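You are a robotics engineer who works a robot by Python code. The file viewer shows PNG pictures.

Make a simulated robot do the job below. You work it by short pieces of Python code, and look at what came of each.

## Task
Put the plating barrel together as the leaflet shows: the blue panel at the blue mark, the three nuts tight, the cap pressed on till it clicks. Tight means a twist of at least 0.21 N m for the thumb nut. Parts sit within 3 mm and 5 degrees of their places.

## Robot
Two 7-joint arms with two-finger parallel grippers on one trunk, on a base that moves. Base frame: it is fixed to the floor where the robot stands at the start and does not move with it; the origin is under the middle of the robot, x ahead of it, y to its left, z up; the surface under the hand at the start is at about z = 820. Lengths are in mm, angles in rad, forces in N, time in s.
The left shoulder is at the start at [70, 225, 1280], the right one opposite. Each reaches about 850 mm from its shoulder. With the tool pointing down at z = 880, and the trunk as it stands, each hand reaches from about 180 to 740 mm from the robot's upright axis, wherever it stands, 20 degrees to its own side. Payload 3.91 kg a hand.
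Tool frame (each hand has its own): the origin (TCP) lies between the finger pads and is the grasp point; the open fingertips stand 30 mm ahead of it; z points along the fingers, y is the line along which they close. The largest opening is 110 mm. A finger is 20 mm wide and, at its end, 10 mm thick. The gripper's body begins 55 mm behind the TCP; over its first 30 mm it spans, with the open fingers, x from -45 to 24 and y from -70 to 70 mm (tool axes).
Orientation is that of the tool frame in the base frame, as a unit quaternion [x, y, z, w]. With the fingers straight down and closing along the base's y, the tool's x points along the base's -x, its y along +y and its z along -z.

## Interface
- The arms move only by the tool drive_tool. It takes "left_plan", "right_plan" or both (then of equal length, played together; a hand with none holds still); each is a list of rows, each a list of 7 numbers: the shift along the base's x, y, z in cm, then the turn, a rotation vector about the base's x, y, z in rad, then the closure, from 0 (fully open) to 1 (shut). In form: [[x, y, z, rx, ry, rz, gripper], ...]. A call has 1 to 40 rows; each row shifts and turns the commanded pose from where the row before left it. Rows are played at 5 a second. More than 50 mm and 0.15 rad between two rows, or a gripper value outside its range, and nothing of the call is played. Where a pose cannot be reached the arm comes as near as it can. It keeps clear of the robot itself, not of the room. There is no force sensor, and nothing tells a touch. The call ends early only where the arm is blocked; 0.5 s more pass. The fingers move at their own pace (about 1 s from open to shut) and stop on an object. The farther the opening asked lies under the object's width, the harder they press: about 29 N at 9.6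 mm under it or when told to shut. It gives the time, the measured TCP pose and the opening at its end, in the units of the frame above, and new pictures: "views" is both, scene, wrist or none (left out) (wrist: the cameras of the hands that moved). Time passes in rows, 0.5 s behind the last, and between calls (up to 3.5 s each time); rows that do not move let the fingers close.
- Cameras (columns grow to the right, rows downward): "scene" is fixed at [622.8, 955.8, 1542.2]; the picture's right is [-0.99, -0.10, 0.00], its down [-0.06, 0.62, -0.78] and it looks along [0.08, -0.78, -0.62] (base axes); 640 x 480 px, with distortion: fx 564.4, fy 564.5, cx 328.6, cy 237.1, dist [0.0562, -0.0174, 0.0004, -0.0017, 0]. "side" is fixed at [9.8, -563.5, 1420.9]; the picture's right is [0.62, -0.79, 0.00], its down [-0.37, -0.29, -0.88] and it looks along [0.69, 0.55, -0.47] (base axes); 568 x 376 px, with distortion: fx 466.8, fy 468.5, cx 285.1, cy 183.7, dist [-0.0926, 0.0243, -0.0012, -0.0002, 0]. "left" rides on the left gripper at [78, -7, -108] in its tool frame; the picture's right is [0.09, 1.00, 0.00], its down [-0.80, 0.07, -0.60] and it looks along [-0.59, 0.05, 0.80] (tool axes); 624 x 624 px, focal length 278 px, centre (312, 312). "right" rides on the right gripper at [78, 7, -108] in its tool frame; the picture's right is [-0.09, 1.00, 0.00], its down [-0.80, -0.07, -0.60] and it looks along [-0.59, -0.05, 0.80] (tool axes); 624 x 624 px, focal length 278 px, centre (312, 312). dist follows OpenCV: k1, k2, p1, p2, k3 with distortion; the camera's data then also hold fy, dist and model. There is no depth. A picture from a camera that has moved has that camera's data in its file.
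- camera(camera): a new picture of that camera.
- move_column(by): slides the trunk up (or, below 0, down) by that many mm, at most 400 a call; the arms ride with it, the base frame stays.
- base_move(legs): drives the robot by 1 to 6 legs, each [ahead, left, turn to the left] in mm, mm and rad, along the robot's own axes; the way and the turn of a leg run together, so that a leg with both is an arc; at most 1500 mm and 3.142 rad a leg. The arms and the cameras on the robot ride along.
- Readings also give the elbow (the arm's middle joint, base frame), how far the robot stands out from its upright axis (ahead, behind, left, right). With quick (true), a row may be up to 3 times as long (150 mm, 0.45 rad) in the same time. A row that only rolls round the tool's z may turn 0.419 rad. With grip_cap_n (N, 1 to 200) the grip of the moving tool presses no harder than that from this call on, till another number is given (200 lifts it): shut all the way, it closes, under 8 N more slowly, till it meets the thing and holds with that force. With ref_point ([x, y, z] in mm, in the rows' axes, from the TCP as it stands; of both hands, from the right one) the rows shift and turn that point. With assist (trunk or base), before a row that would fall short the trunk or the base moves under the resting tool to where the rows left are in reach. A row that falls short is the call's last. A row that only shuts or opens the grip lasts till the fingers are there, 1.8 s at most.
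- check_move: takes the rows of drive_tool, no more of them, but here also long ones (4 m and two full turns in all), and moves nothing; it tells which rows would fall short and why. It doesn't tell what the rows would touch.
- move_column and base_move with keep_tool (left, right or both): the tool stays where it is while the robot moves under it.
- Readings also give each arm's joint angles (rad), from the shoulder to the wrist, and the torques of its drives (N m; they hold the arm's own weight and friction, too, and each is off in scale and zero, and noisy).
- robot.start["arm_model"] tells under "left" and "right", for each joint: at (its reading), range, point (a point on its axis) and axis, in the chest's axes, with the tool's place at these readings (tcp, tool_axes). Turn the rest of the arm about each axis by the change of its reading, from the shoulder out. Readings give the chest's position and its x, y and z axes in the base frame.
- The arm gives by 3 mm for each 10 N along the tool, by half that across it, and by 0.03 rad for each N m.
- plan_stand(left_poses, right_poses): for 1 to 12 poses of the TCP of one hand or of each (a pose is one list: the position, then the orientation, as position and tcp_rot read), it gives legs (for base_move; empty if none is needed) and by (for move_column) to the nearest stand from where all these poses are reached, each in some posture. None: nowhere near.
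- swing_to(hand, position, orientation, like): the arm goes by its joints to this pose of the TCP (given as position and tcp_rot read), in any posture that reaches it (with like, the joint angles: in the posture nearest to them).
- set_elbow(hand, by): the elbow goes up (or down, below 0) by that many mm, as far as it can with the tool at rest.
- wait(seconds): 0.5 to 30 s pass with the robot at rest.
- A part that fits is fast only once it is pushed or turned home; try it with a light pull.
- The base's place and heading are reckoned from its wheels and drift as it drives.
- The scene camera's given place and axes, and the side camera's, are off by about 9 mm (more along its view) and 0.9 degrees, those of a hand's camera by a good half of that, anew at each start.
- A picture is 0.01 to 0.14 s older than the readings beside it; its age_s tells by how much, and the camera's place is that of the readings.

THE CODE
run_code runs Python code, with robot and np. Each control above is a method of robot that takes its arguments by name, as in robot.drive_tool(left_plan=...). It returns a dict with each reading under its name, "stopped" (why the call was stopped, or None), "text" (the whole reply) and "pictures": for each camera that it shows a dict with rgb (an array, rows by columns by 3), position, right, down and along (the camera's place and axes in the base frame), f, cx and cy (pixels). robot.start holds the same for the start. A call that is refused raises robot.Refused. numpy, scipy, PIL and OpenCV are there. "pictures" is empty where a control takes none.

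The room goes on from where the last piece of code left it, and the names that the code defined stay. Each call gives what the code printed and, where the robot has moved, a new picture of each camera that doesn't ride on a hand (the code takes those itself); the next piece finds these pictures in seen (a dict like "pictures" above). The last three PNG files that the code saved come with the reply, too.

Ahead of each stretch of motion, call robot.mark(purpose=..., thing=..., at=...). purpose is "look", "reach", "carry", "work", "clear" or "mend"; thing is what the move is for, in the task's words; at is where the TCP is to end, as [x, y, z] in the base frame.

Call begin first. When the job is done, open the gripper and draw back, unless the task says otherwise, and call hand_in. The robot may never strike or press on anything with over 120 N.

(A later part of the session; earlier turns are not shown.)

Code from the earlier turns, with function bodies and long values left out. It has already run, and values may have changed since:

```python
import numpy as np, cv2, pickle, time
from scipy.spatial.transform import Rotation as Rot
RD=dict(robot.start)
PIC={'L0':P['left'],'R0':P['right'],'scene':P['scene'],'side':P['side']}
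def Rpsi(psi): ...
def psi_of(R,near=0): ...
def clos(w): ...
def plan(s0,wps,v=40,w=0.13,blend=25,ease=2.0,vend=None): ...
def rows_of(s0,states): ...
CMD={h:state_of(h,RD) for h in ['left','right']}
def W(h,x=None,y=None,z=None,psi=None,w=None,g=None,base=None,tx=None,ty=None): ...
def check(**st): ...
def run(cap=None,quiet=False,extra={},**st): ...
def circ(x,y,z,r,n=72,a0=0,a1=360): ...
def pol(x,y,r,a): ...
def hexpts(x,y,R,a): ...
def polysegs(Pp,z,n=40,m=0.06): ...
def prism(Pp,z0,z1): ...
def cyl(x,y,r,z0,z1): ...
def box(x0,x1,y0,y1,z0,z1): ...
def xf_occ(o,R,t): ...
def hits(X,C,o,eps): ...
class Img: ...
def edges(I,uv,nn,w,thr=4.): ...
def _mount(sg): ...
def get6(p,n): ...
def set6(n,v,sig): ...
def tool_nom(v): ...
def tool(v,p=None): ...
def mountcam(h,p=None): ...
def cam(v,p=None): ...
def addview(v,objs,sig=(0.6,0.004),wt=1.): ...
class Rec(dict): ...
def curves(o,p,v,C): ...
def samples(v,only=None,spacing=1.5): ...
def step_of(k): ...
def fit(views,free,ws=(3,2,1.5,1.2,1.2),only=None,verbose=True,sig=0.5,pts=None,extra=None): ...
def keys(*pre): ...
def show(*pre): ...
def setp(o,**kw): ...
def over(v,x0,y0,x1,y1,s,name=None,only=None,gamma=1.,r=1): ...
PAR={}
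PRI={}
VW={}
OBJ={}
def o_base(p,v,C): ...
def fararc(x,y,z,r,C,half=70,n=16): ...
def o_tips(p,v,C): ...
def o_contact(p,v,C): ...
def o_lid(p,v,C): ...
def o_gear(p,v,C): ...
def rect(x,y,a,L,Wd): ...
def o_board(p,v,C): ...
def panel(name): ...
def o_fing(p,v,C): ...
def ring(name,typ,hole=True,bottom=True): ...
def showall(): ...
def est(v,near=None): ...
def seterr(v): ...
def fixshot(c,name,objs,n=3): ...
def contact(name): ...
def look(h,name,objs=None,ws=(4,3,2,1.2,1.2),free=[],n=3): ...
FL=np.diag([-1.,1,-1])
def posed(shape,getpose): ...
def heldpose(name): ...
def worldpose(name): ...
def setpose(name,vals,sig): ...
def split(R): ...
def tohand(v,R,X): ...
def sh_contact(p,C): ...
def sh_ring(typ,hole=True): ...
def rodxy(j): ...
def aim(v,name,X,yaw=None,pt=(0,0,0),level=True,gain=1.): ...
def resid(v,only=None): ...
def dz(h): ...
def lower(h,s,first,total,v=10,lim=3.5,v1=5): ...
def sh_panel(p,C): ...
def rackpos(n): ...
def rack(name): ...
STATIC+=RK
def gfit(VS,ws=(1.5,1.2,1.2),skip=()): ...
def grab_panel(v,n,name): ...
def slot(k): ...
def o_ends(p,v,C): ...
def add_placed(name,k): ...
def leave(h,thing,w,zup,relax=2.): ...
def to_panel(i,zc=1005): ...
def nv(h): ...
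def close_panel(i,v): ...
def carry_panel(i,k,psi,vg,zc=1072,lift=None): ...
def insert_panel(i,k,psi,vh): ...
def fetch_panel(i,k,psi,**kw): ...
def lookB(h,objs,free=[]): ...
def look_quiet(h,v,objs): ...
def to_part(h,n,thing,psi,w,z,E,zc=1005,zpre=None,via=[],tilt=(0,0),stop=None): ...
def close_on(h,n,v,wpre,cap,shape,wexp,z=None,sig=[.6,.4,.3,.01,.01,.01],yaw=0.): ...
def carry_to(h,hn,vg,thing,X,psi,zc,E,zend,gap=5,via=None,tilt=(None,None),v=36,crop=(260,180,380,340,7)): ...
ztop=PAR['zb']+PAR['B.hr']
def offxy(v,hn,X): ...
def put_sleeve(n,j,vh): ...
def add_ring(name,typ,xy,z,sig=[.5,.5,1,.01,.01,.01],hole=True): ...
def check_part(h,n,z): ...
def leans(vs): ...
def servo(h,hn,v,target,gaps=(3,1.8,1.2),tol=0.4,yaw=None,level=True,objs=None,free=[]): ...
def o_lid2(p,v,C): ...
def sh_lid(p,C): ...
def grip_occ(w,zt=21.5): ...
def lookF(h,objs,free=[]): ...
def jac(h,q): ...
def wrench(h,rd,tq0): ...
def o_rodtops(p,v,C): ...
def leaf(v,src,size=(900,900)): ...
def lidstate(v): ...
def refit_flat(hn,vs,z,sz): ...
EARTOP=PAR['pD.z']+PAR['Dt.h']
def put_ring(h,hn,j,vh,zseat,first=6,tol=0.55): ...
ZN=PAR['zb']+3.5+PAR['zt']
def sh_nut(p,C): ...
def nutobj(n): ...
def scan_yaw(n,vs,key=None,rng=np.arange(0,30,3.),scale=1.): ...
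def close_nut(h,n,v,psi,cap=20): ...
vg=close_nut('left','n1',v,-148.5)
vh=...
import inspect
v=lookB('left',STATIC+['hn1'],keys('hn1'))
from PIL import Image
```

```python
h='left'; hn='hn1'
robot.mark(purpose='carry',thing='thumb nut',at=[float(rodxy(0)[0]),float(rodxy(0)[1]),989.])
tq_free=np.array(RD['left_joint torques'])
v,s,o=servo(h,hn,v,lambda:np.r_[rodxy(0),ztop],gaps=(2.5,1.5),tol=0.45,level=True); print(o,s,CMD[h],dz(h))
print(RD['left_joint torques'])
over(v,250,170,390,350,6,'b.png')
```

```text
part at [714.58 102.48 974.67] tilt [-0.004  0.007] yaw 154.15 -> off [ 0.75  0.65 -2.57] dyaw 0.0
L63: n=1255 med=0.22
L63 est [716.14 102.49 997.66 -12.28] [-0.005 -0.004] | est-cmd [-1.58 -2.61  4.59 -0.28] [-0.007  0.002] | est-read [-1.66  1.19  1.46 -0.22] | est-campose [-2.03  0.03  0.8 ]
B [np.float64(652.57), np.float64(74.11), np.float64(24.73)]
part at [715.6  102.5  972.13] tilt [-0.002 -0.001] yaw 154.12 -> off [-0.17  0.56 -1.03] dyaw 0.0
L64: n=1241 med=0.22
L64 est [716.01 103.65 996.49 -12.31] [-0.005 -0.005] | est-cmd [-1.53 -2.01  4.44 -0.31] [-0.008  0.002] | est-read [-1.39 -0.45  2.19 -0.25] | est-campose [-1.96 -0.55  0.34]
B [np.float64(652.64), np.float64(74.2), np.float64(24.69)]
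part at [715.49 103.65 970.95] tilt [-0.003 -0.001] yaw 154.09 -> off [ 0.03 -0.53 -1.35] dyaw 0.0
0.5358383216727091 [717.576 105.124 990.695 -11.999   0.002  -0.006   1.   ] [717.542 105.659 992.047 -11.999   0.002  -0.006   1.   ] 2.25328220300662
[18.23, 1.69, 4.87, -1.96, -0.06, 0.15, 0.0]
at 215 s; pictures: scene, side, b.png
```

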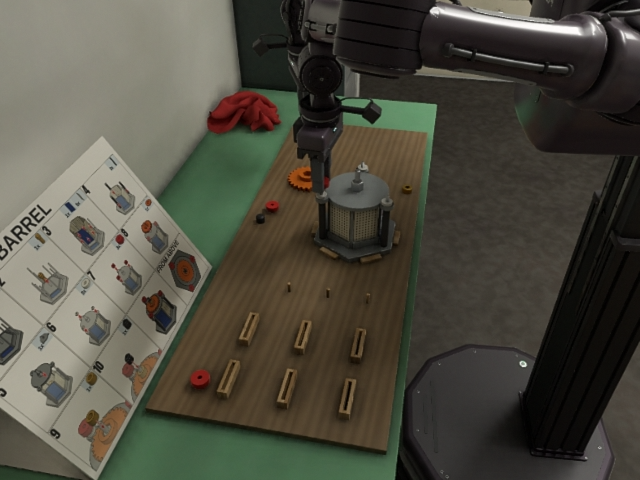

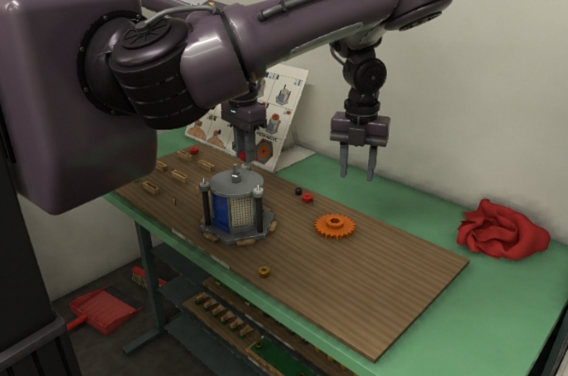

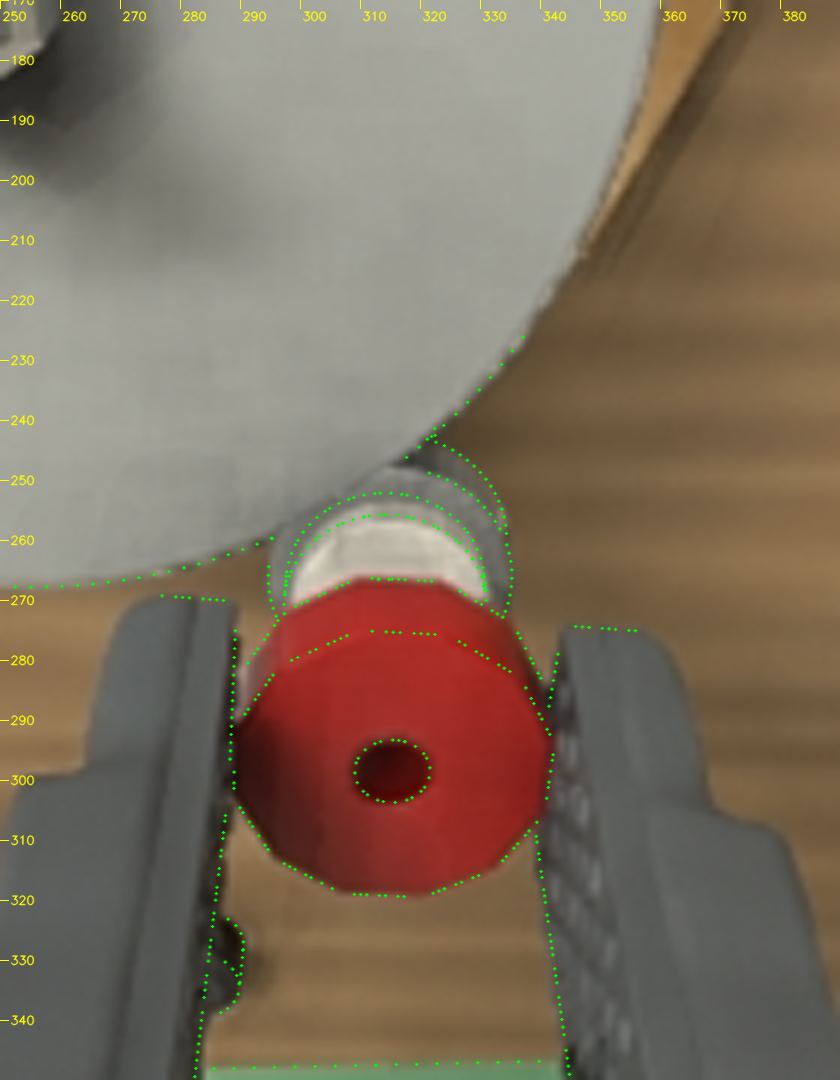

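```python
tq_free=np.array(RD['left_joint torques']); s_top=s.copy()
a=s.copy(); a[2]-=4
run(quiet=True,left=plan(CMD[h],[s,a],v=4,blend=0.3,ease=0.5)); print('dz',dz(h),RD['left_joint torques'], wrench(h,RD,tq_free)[0])
v=lookB(h,STATIC+[hn],keys(hn)); show(hn); print(offxy(v,hn,np.r_[rodxy(0),ztop]))
over(v,250,170,390,350,6,'b.png')
```

```text
dz 1.9052004896299195 [18.51, 1.06, 5.0, -1.61, -0.07, 0.01, 0.03] [ 1.103  1.105 -0.396 -0.311  0.337 -0.033]
L65: n=1203 med=0.21
L65 est [716.31 103.31 990.65 -12.3 ] [-0.005 -0.004] | est-cmd [-1.26 -1.82  3.96 -0.3 ] [-0.008  0.002] | est-read [-0.09  1.01  2.05 -0.24] | est-campose [-1.63  0.19  0.68]
B [np.float64(652.57), np.float64(74.11), np.float64(24.74)]
hn1 x=-0.67(0.15) y=-0.01(0.07) z=-25.51(0.20) a=0.0021(0.0045) b=0.0030(0.0045) c=2.9036(0.0186)
(array([-0.318, -0.231]), np.float64(-4.457947615615922))
at 216 s; pictures: scene, side, b.png
```

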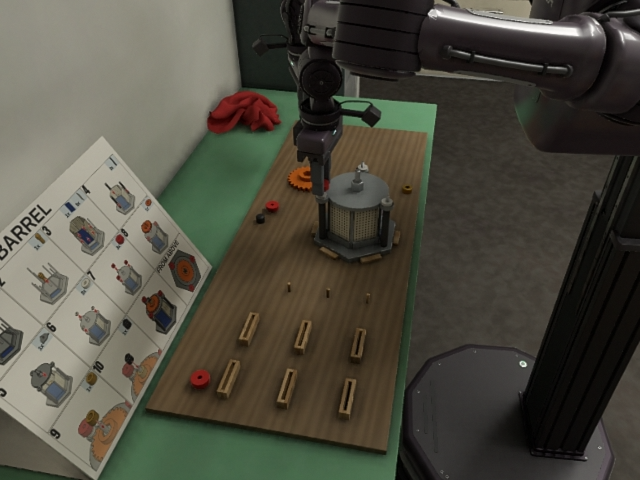

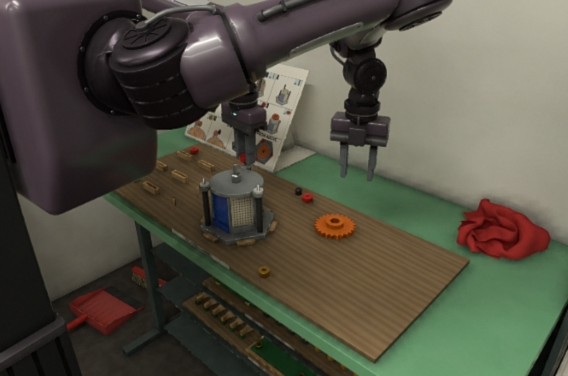

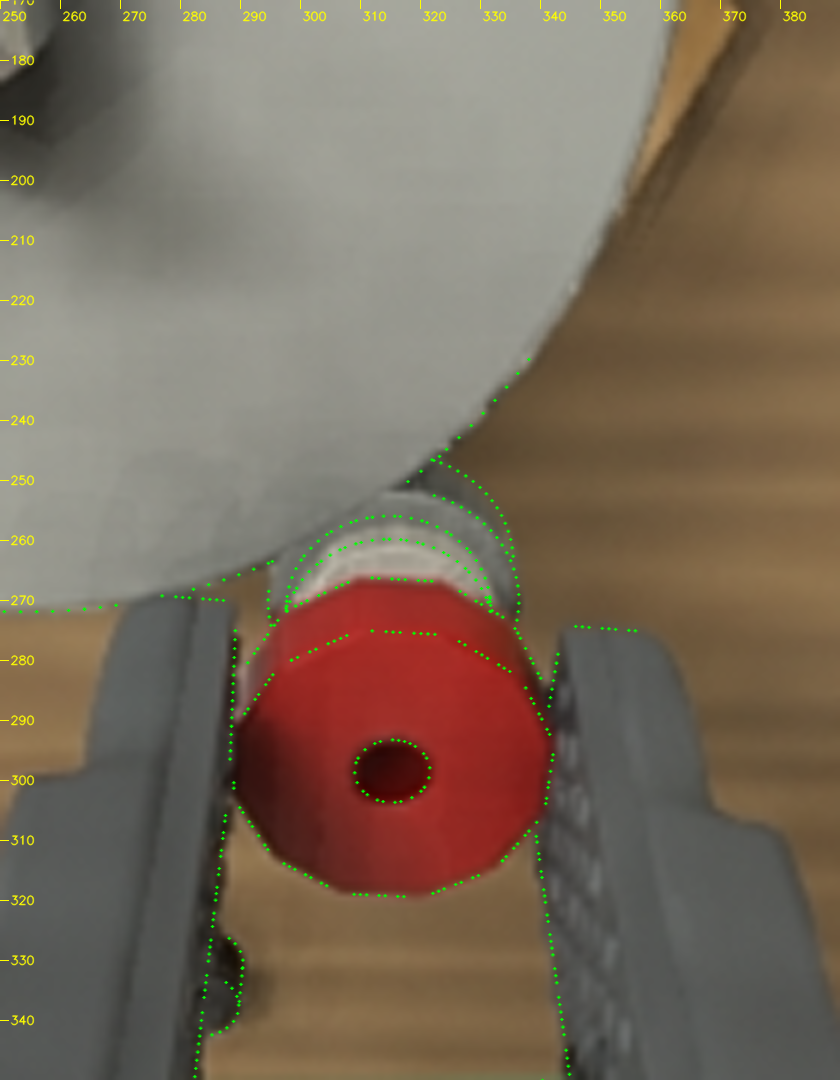

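```python
a=CMD[h].copy(); a[2]-=4
run(quiet=True,left=plan(CMD[h],[a],v=4,ease=0.5)); print('dz',dz(h),RD['left_joint torques'], wrench(h,RD,tq_free)[0])
v=lookB(h,STATIC+[hn],keys(hn)); show(hn); print(offxy(v,hn,np.r_[rodxy(0),ztop]))
over(v,250,170,390,350,6,'b.png')
```

```text
dz 2.705200489629874 [18.28, 1.25, 4.83, -1.74, -0.02, -0.01, 0.02] [ 0.627  0.792  0.324 -0.188  0.278 -0.022]
L66: n=1180 med=0.20
L66 est [716.3  103.18 987.08 -12.31] [-0.005 -0.003] | est-cmd [-1.27 -1.95  4.39 -0.32] [-0.008  0.003] | est-read [ 0.2   1.68  1.68 -0.25] | est-campose [-1.28  1.55  0.51]
B [np.float64(652.61), np.float64(74.2), np.float64(24.7)]
hn1 x=-0.69(0.15) y=-0.02(0.07) z=-25.49(0.20) a=0.0016(0.0044) b=0.0030(0.0043) c=2.8943(0.0180)
(array([-0.202, -0.057]), np.float64(-8.017040506846683))
at 217 s; pictures: scene, side, b.png
```

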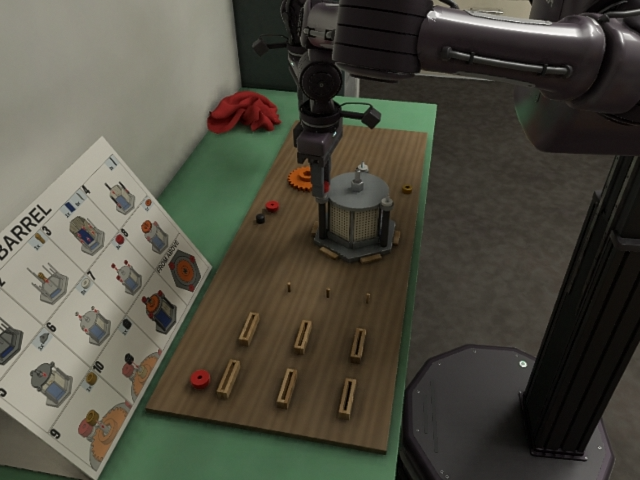

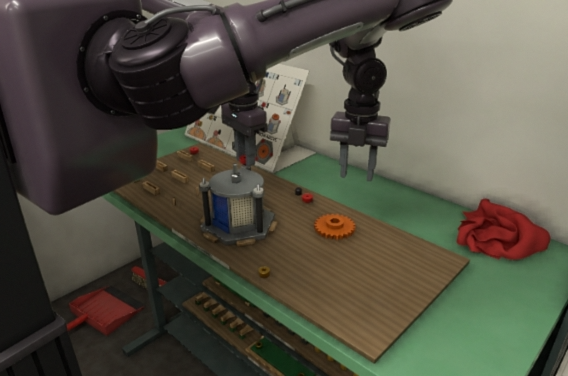

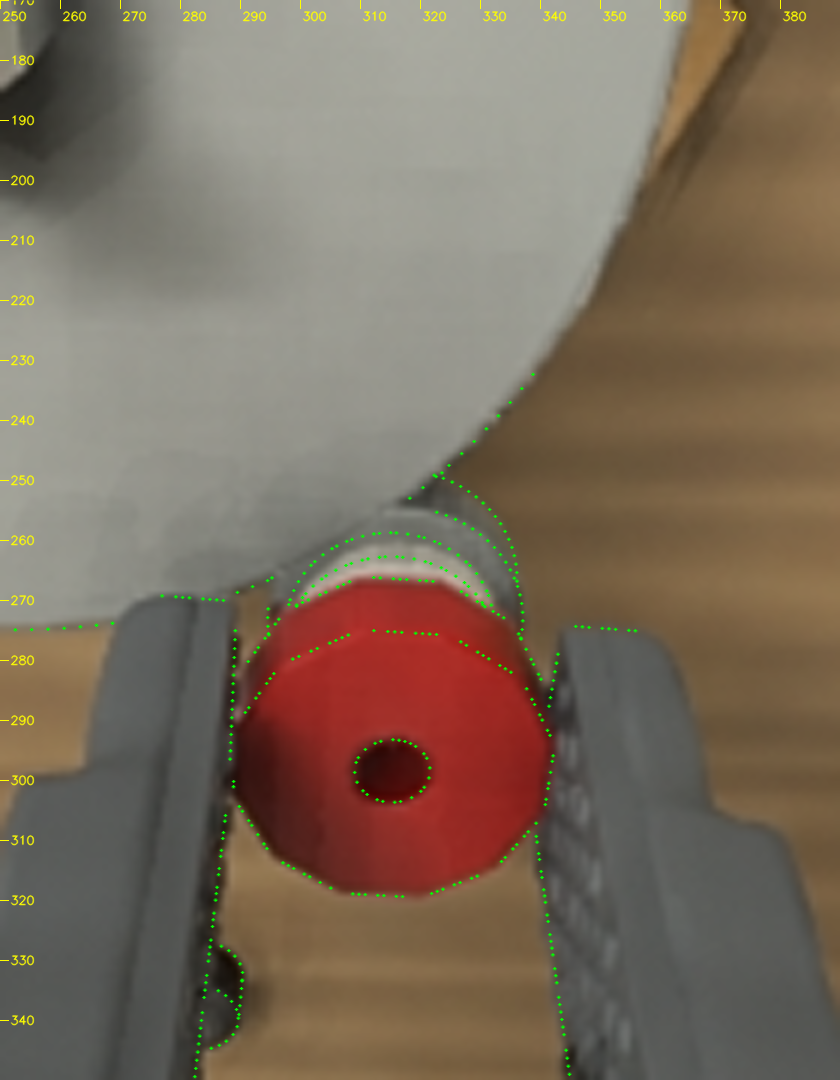

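```python
a=CMD[h].copy(); a[2]-=3
run(quiet=True,left=plan(CMD[h],[a],v=4,ease=0.5)); print('dz',dz(h),RD['left_joint torques'], wrench(h,RD,tq_free)[0])
v=lookB(h,STATIC+[hn],keys(hn)); show(hn); print(offxy(v,hn,np.r_[rodxy(0),ztop]))
over(v,250,170,390,350,6,'b.png')
```

```text
dz 5.4052004896299195 [16.66, 0.58, 4.27, -1.71, 0.03, 0.0, 0.0] [-0.39   2.784  4.102 -0.665  0.055 -0.007]
L67: n=1171 med=0.21
L67 est [716.27 103.33 986.07 -12.3 ] [-0.004 -0.003] | est-cmd [-1.31 -1.8   6.37 -0.3 ] [-0.006  0.004] | est-read [ 0.07  1.03  0.97 -0.24] | est-campose [-1.38  0.43  1.15]
B [np.float64(652.6), np.float64(74.29), np.float64(24.68)]
hn1 x=-0.75(0.15) y=-0.04(0.07) z=-25.52(0.20) a=0.0021(0.0044) b=0.0035(0.0043) c=2.9035(0.0183)
(array([-0.108, -0.16 ]), np.float64(-9.056560374619721))
at 217 s; pictures: scene, side, b.png
```

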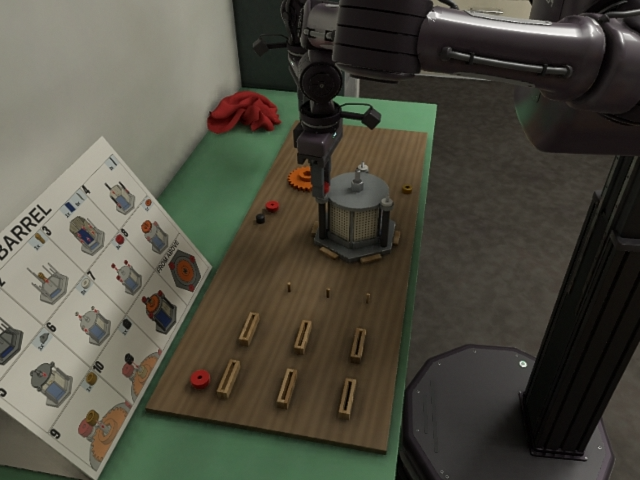

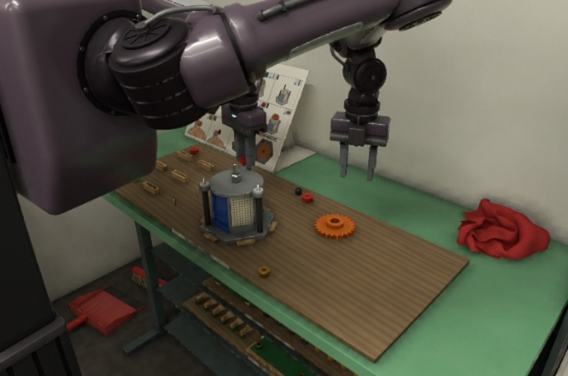

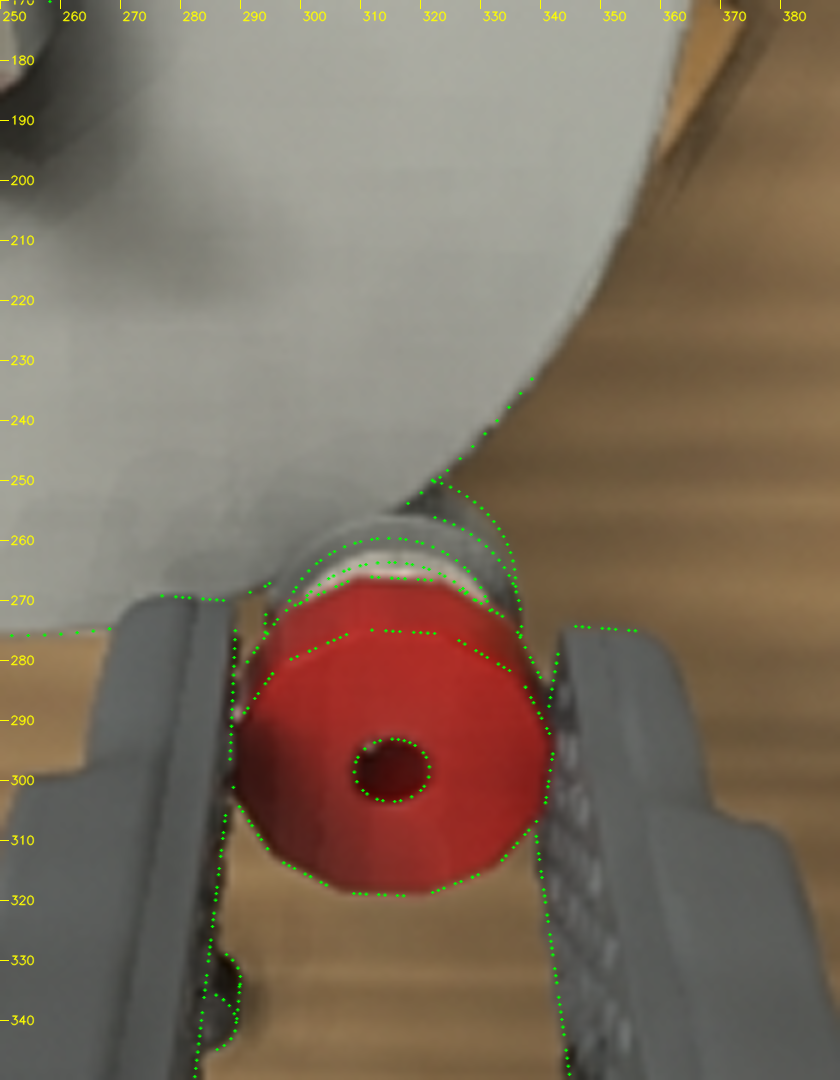

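```python
def screw_states(h,hn,dpsi,dzc,w=0.14,s0=None,dxy=(0,0)):
    s0=(CMD[h] if s0 is None else s0).copy(); off=FL@get6(PAR,hn)[:3]; off[2]=0
    n=int(np.ceil(abs(np.radians(dpsi))/w)); out=[]
    for i in range(1,n+1):
        f=i/n; s=s0.copy(); s[3]+=dpsi*f; s[2]+=dzc*f
        s[:2]+=(Rpsi(s0[3])@off-Rpsi(s[3])@off)[:2]+np.array(dxy)*f; out.append(s)
    return out
LOG=[]
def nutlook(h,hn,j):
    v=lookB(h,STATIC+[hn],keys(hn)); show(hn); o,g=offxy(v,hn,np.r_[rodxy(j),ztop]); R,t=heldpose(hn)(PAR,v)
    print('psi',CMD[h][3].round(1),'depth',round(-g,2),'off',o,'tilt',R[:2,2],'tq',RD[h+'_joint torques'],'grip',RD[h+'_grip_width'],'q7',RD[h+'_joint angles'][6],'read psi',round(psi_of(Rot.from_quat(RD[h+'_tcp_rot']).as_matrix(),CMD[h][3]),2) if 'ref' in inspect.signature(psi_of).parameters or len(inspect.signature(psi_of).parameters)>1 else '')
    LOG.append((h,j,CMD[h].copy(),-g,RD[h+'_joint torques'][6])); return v
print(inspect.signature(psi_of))
st=screw_states(h,hn,-130,-1.2)
r=robot.check_move(left_plan=rows_of(CMD[h],screw_states(h,hn,-335,-3,w=0.15))); print(r['text'])
robot.mark(purpose='work',thing='thumb nut',at=[float(rodxy(0)[0]),float(rodxy(0)[1]),982.])
run(left=st)
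v=nutlook(h,hn,0); print(wrench(h,RD,tq_free)[0])
over(v,0,0,624,420,2,'a.png');over(v,250,170,390,350,6,'b.png')
```

```text
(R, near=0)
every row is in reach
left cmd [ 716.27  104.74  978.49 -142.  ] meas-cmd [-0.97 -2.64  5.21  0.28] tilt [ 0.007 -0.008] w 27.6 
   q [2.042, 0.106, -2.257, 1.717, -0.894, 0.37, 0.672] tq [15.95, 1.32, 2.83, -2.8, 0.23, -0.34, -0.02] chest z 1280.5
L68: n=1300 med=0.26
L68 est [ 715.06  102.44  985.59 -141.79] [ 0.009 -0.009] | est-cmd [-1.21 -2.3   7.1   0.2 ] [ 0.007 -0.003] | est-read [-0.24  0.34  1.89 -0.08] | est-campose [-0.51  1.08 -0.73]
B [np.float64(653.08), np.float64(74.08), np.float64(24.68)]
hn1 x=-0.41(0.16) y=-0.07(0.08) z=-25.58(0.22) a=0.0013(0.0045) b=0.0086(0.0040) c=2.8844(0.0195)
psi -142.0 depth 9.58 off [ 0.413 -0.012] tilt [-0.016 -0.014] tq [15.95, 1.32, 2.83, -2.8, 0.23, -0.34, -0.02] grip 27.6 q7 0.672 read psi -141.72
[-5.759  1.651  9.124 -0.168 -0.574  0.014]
at 221 s; pictures: scene, side, a.png, b.png
```

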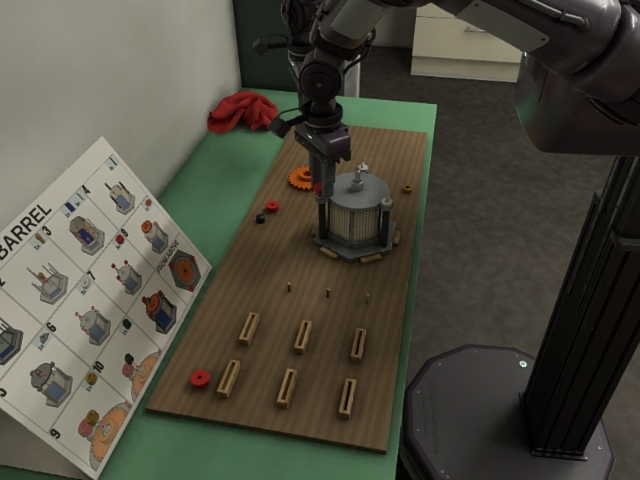

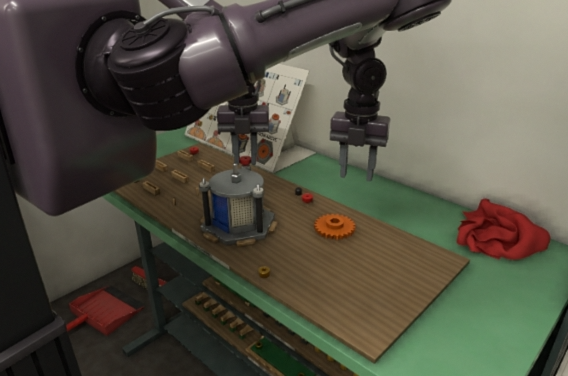

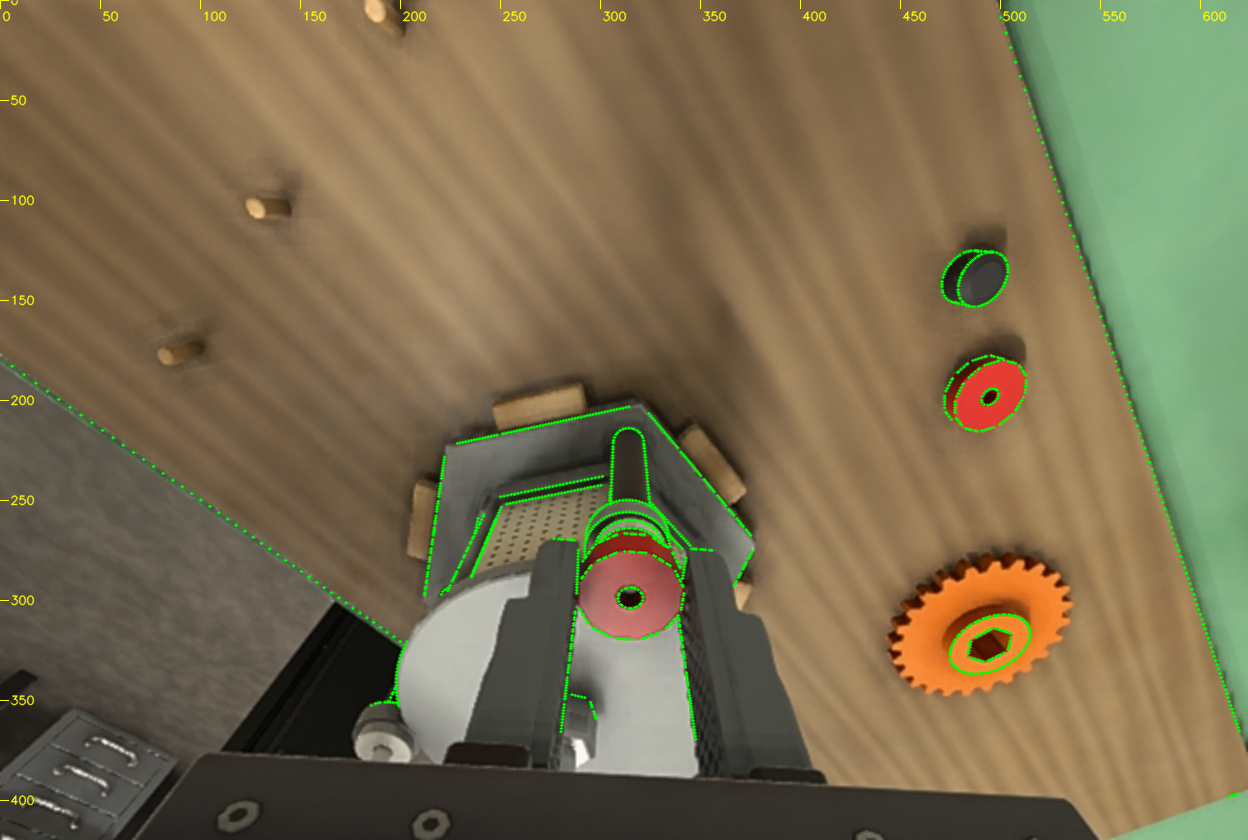

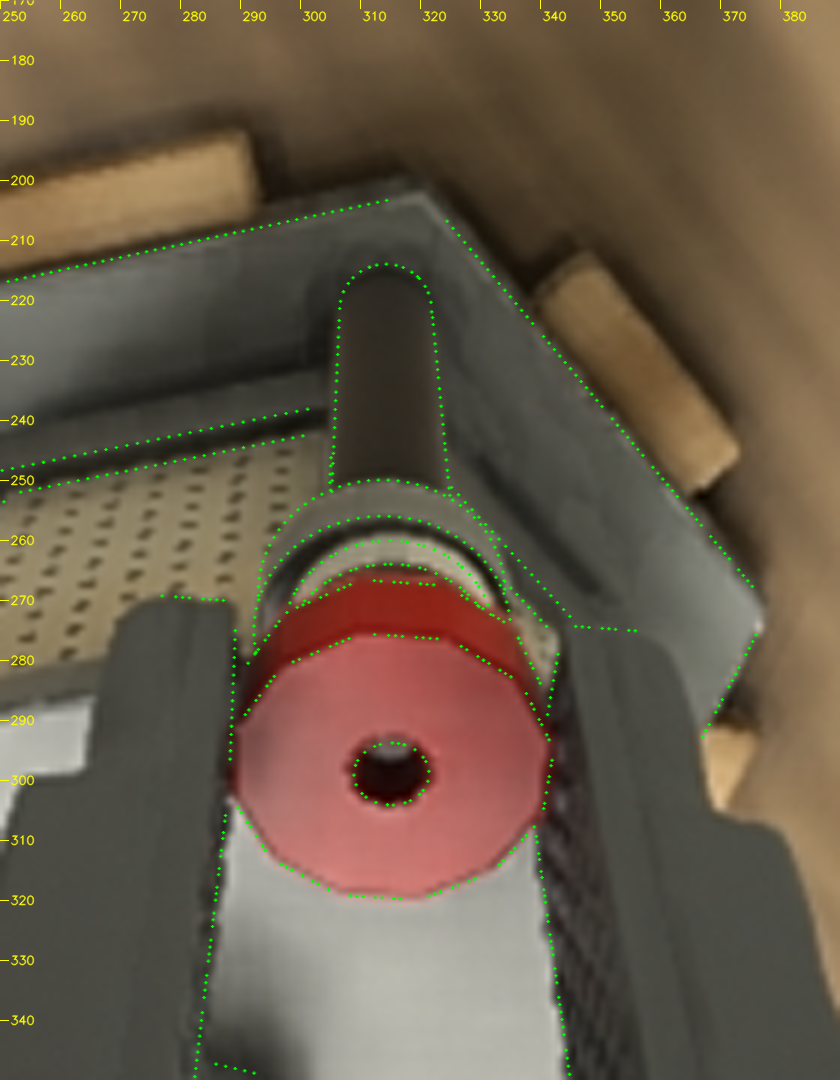

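```python
def screw_states(h,hn,dpsi,dzc,w=0.14,s0=None,dxy=(0,0),tilt=None):
    s0=(CMD[h] if s0 is None else s0).copy(); off=FL@get6(PAR,hn)[:3]; off[2]=0
    n=int(np.ceil(abs(np.radians(dpsi))/w)); out=[]
    for i in range(1,n+1):
        f=i/n; s=s0.copy(); s[3]+=dpsi*f; s[2]+=dzc*f
        if tilt is not None: s[4:6]+=(np.array(tilt)-s0[4:6])*min(1,2*f)
        s[:2]+=(Rpsi(s0[3])@off-Rpsi(s[3])@off)[:2]+np.array(dxy)*f; out.append(s)
    return out
st=screw_states(h,hn,-208,-0.7,tilt=(0,0))
print(robot.check_move(left_plan=rows_of(CMD[h],st))['text'])
print(robot.check_move(left_plan=rows_of(CMD[h],screw_states(h,hn,-208,-0.7,tilt=(0,0),w=0.3)))['text'])
run(left=st)
v=nutlook(h,hn,0); print(wrench(h,RD,tq_free)[0]); print(RD['text'])
over(v,0,0,624,420,2,'a.png');over(v,250,170,390,350,6,'b.png')
```

```text
every row is in reach
every row is in reach
left cmd [ 716.94  105.18  977.79 -350.  ] meas-cmd [-0.94 -1.98  5.41  0.33] tilt [-0.004  0.002] w 27.6 
   q [2.136, 0.038, -2.382, 1.74, -0.717, 0.438, -2.876] tq [15.91, 1.85, 2.66, -2.88, 0.22, 0.07, -0.03] chest z 1278.9
L69: n=1428 med=0.25
L69 est [ 716.36  103.24  984.68 -349.27] [-0.004 -0.003] | est-cmd [-0.58 -1.94  6.88  0.73] [-0.004 -0.003] | est-read [0.36 0.04 1.48 0.4 ] | est-campose [-0.71  0.34 -1.09]
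B [np.float64(652.72), np.float64(73.98), np.float64(24.57)]
hn1 x=-0.61(0.15) y=-0.03(0.07) z=-25.44(0.20) a=0.0011(0.0045) b=0.0017(0.0043) c=2.9142(0.0185)
psi -350.0 depth 10.36 off [-0.174 -0.22 ] tilt [-0.001  0.004] tq [15.91, 1.85, 2.66, -2.88, 0.22, 0.07, -0.03] grip 27.6 q7 -2.876 read psi -349.67
[-7.037  0.282  8.489  0.263 -1.26   0.036]
clock: 226.6
left_position: [716.0, 103.2, 983.2]
left_tcp_rot: [-0.09, 0.996, -0.002, -0.001]
left_grip_width: 27.6
left_joint angles: [2.136, 0.038, -2.382, 1.74, -0.717, 0.438, -2.876]
left_joint torques: [15.91, 1.85, 2.66, -2.88, 0.22, 0.07, -0.03]
left_elbow: [585.8, 303.7, 1428.6]
right_position: [778.3, -151.9, 1000.5]
right_tcp_rot: [0.985, 0.174, 0.0, 0.001]
right_grip_width: 44.0
right_joint angles: [1.988, 0.66, -2.231, 1.634, -1.154, 0.3, -0.991]
right_joint torques: [16.4, -1.43, 8.18, -3.21, -0.19, 0.12, 0.1]
right_elbow: [553.6, -319.9, 1368.1]
left joints allow a turn about the tool's z of: [0.175, -6.109]
trunk travel left (down, up): [-775.0, 165.0]
robot x, y, heading: [255.4, 81.4, -0.003]
stands out: [623.0, 265.0, 292.0, 479.0]
chest position: [261.0, 79.1, 1278.9]
chest axes: [[1.0, 0.0004, -0.0039], [-0.0004, 1.0, 0.001], [0.004, -0.001, 1.0]]
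at 227 s; pictures: scene, side, a.png, b.png
```

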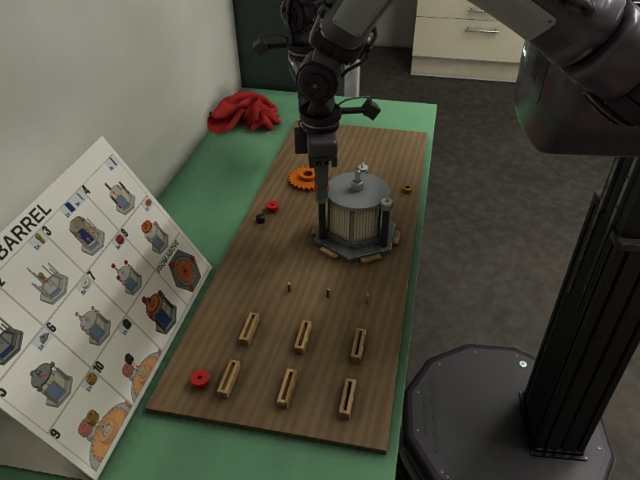

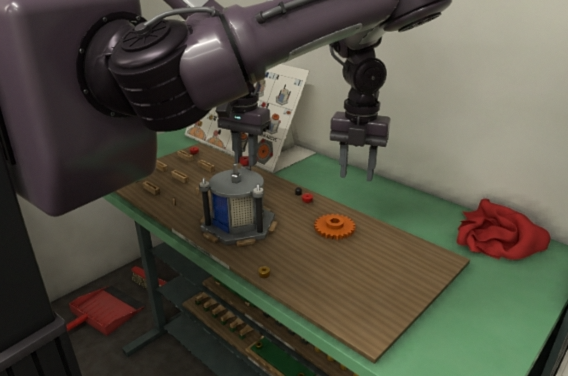

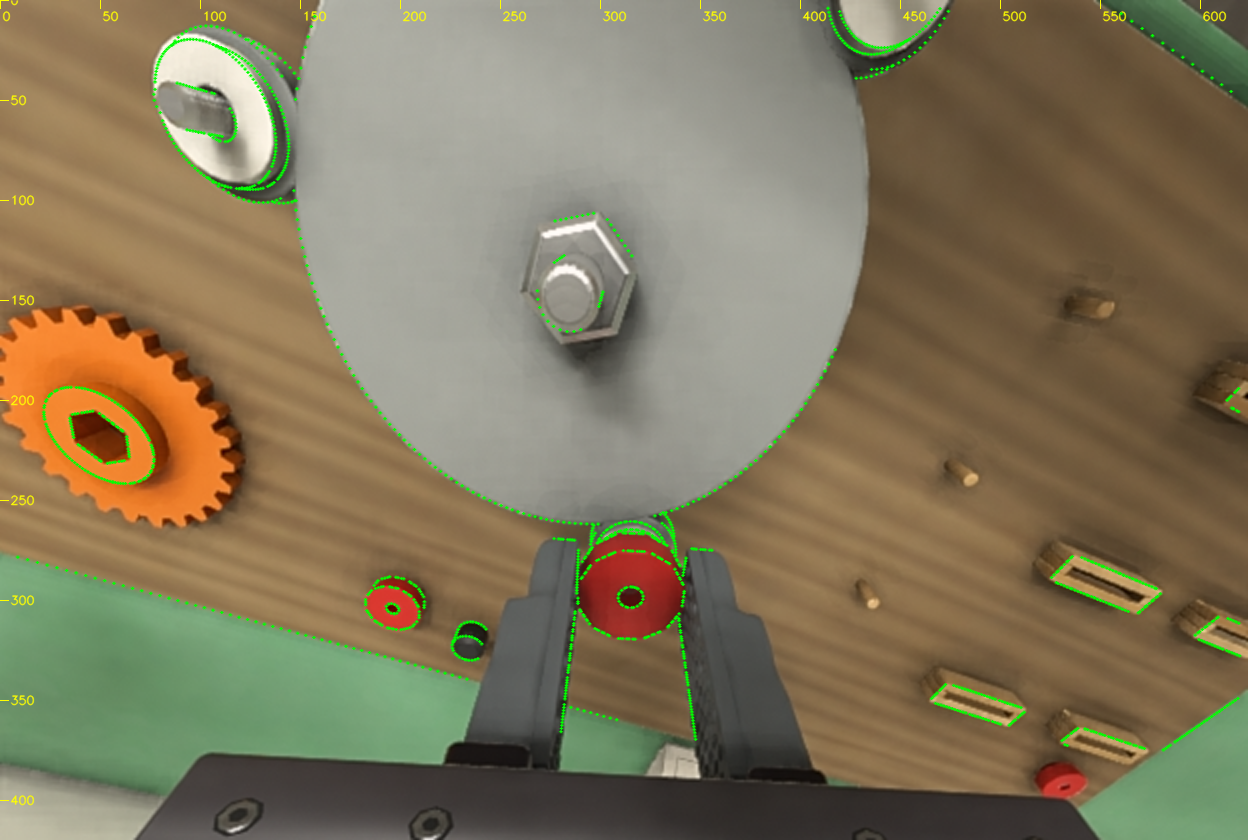

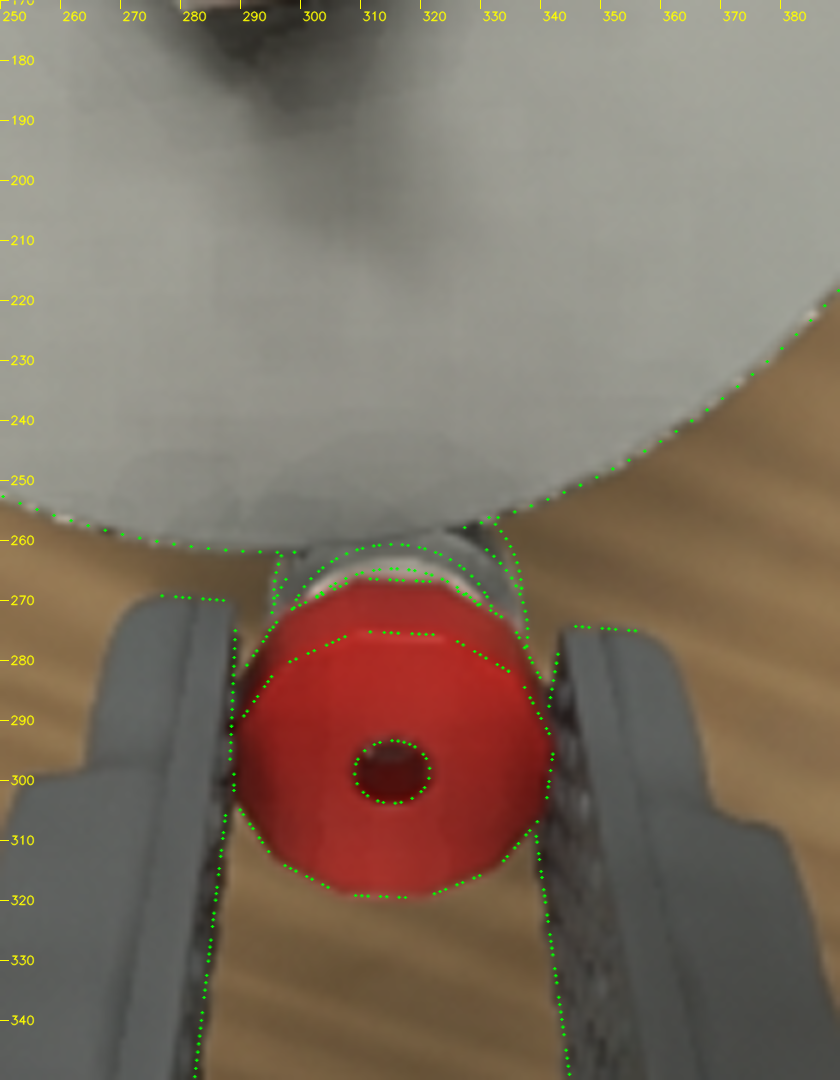

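```python
def roll(s0,dpsi,w=0.4,ease=True):
    tot=abs(np.radians(dpsi)); n=int(np.ceil(tot/w))+(1 if ease and tot>2*w else 0)
    wts=np.ones(n); 
    if ease and tot>2*w: wts[0]=wts[-1]=0.5
    f=np.cumsum(wts)/wts.sum(); out=[]
    for k in f:
        s=s0.copy(); s[3]+=dpsi*k; out.append(s)
    return out
def rewind(h,xy,z,dpsi,wopen=37):
    s=W(h,xy[0],xy[1],z,w=wopen,tx=0,ty=0)
    return [s,s,s]+roll(s,dpsi,0.4)
st=rewind(h,(716.7,105.1),979.6,330)
rows=rows_of(CMD[h],st); print(np.array(rows)[[0,1,3,4,-1]]); print(robot.check_move(left_plan=rows)['text'])
run(left=st)
v=lookB(h,STATIC); print(est(v), rodxy(0))
over(v,250,170,390,350,6,'b.png')
```

```text
[[-0.024 -0.008  0.181  0.     0.     0.     0.664]
 [ 0.     0.     0.     0.     0.     0.     0.664]
 [ 0.     0.     0.     0.     0.     0.192  0.664]
 [ 0.     0.     0.     0.     0.     0.384  0.664]
 [ 0.     0.     0.     0.     0.     0.192  0.664]]
every row is in reach
left cmd [716.7 105.1 979.6 -20. ] meas-cmd [-2.9  -0.9   3.8  -0.15] tilt [0.001 0.006] w 37.1 
   q [1.775, 0.251, -1.922, 1.655, -1.257, 0.175, 2.613] tq [18.46, 1.47, 4.84, -1.62, -0.07, 0.05, 0.0] chest z 1279.1
L70: n=1068 med=0.21
L70 est [714.66 103.88 984.06 -20.34] [-0.002  0.006] | est-cmd [-2.04 -1.22  4.46 -0.34] [-0.002  0.006] | est-read [ 0.86 -0.32  0.66 -0.19] | est-campose [-1.65  1.4   0.  ]
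B [np.float64(652.67), np.float64(74.31), np.float64(24.51)]
[714.661 103.884 984.055 -20.336  -0.002   0.006] [715.643 103.016]
at 231 s; pictures: scene, side, b.png
```

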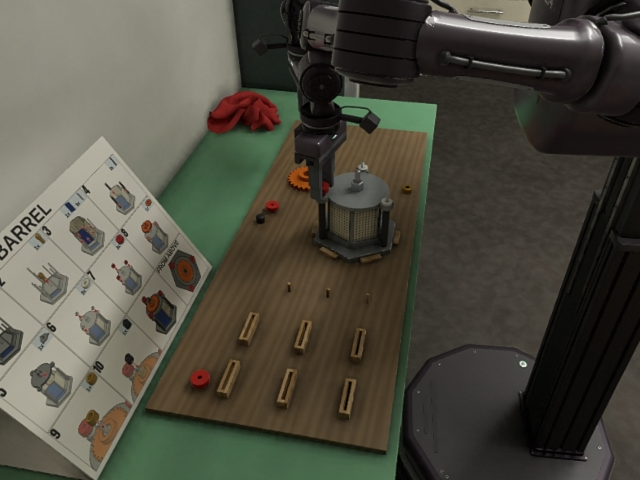

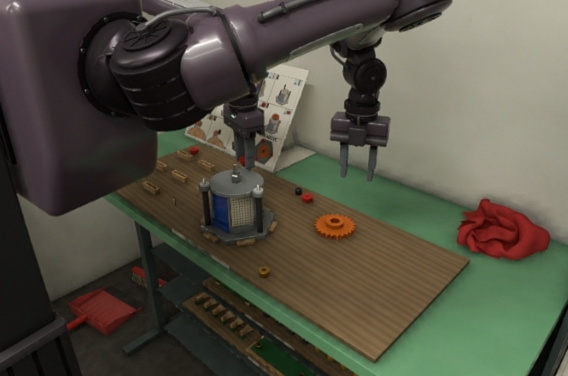

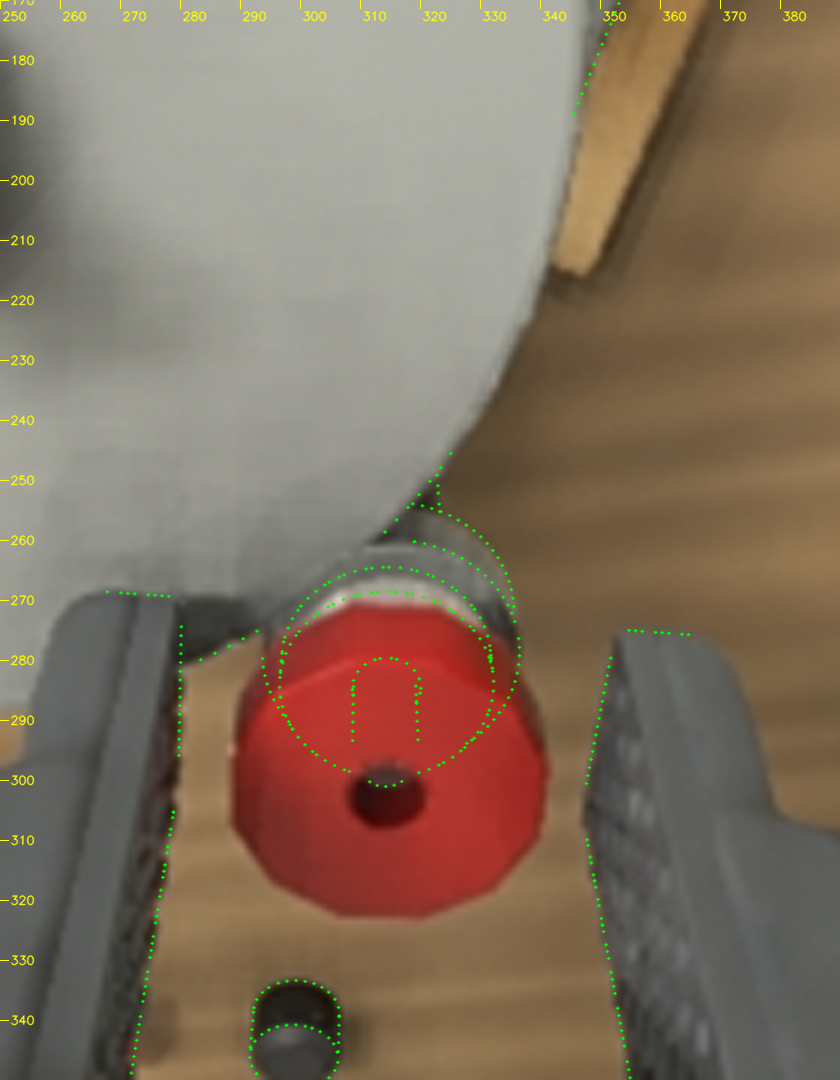

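```python
s=W(h,717.4,104.7,979.3); s2=W(h,base=s,g=1)
st=[s,s2]+roll(s2,-230,0.3)
run(left=st,cap=16)
PRI.update({hn+'.x':(0,1.5),hn+'.z':(PAR[hn+'.z'],1.5),hn+'.c':(PAR[hn+'.c'],0.2)})
v=nutlook(h,hn,0); print(wrench(h,RD,tq_free)[0])
over(v,250,170,390,350,6,'b.png')
```

```text
left cmd [ 717.4  104.7  979.3 -250. ] meas-cmd [-0.7  -2.1   2.2  -0.21] tilt [ 0.002 -0.004] w 26.4 
   q [2.046, 0.11, -2.264, 1.721, -0.88, 0.37, -1.216] tq [19.2, 2.29, 3.87, -4.13, 0.01, -0.03, -0.01] chest z 1279.4
L71: n=1589 med=0.35
L71 est [ 715.86  102.5   983.56 -250.07] [ 0.003 -0.007] | est-cmd [-1.54 -2.2   4.26 -0.07] [ 0.003 -0.007] | est-read [-0.84 -0.1   2.06  0.14] | est-campose [-2.08 -0.52  0.38]
B [np.float64(653.04), np.float64(74.16), np.float64(24.28)]
hn1 x=0.08(0.23) y=-0.07(0.08) z=-24.60(0.31) a=0.0019(0.0046) b=0.0022(0.0044) c=2.9077(0.0224)
psi -250.0 depth 10.64 off [ 0.054 -0.03 ] tilt [-0.006  0.   ] tq [19.2, 2.29, 3.87, -4.13, 0.01, -0.03, -0.01] grip 26.4 q7 -1.216 read psi -250.21
[-7.257  1.016  0.879 -0.225 -1.175  0.008]
at 235 s; pictures: scene, side, b.png
```

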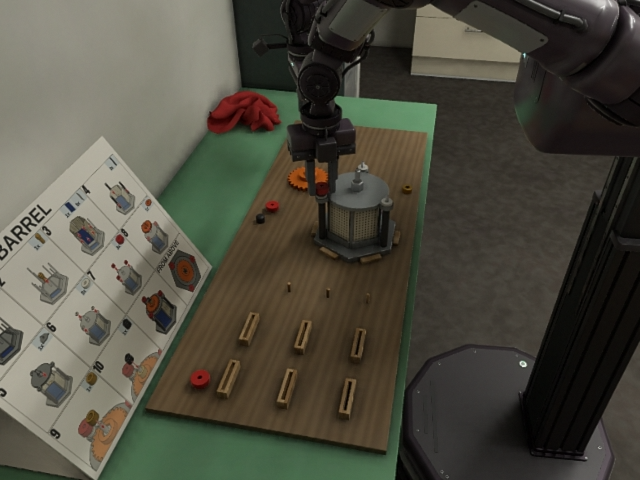

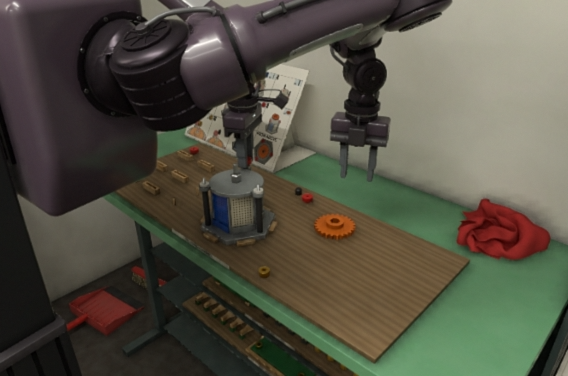

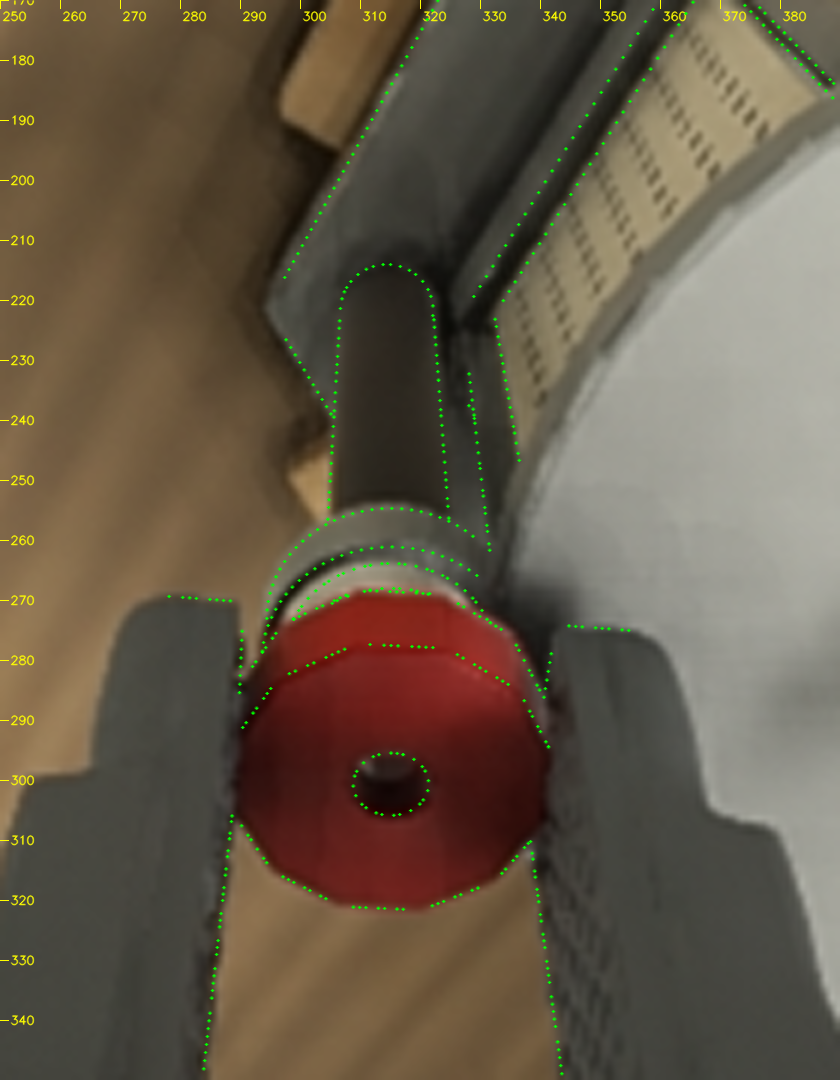

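```python
s=W(h,z=CMD[h][2]-0.6)
run(left=[s]+roll(s,-100,0.3))
v=nutlook(h,hn,0); print(wrench(h,RD,tq_free)[0])
over(v,250,170,390,350,6,'b.png')
def crop(v,x0,y0,x1,y1,s,name): Image.fromarray(PIC[v]['rgb'][y0:y1,x0:x1]).resize(((x1-x0)*s,(y1-y0)*s),Image.LANCZOS).save(name)
ims=[np.array(Image.fromarray(PIC[k]['rgb'][250:330,280:350]).resize((420,480),Image.LANCZOS)) for k in ['L67','L68','L69','L70','L71',v]]
Image.fromarray(np.vstack([np.hstack(ims[:3]),np.hstack(ims[3:])])).save('c.png')
```

```text
left cmd [ 717.4  104.7  978.7 -350. ] meas-cmd [-0.4  -2.    2.5  -0.02] tilt [-0.004  0.004] w 26.4 
   q [2.138, 0.033, -2.391, 1.738, -0.703, 0.443, -2.875] tq [17.75, 2.74, 2.88, -3.82, 0.12, -0.1, -0.02] chest z 1278.8
L72: n=1336 med=0.23
L72 est [ 715.98  102.93  983.   -349.66] [-0.007  0.003] | est-cmd [-1.42 -1.77  4.3   0.34] [-0.007  0.003] | est-read [-1.02  0.23  1.8   0.35] | est-campose [-1.14  0.86 -0.23]
B [np.float64(653.03), np.float64(74.28), np.float64(24.28)]
hn1 x=0.26(0.20) y=-0.04(0.07) z=-24.77(0.29) a=0.0013(0.0045) b=0.0009(0.0044) c=2.9066(0.0211)
psi -350.0 depth 11.37 off [-0.039 -0.039] tilt [0.004 0.006] tq [17.75, 2.74, 2.88, -3.82, 0.12, -0.1, -0.02] grip 26.4 q7 -2.875 read psi -350.02
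[-7.714 -1.044  4.495  0.539 -1.228  0.03 ]
at 237 s; pictures: scene, side, b.png, c.png
```

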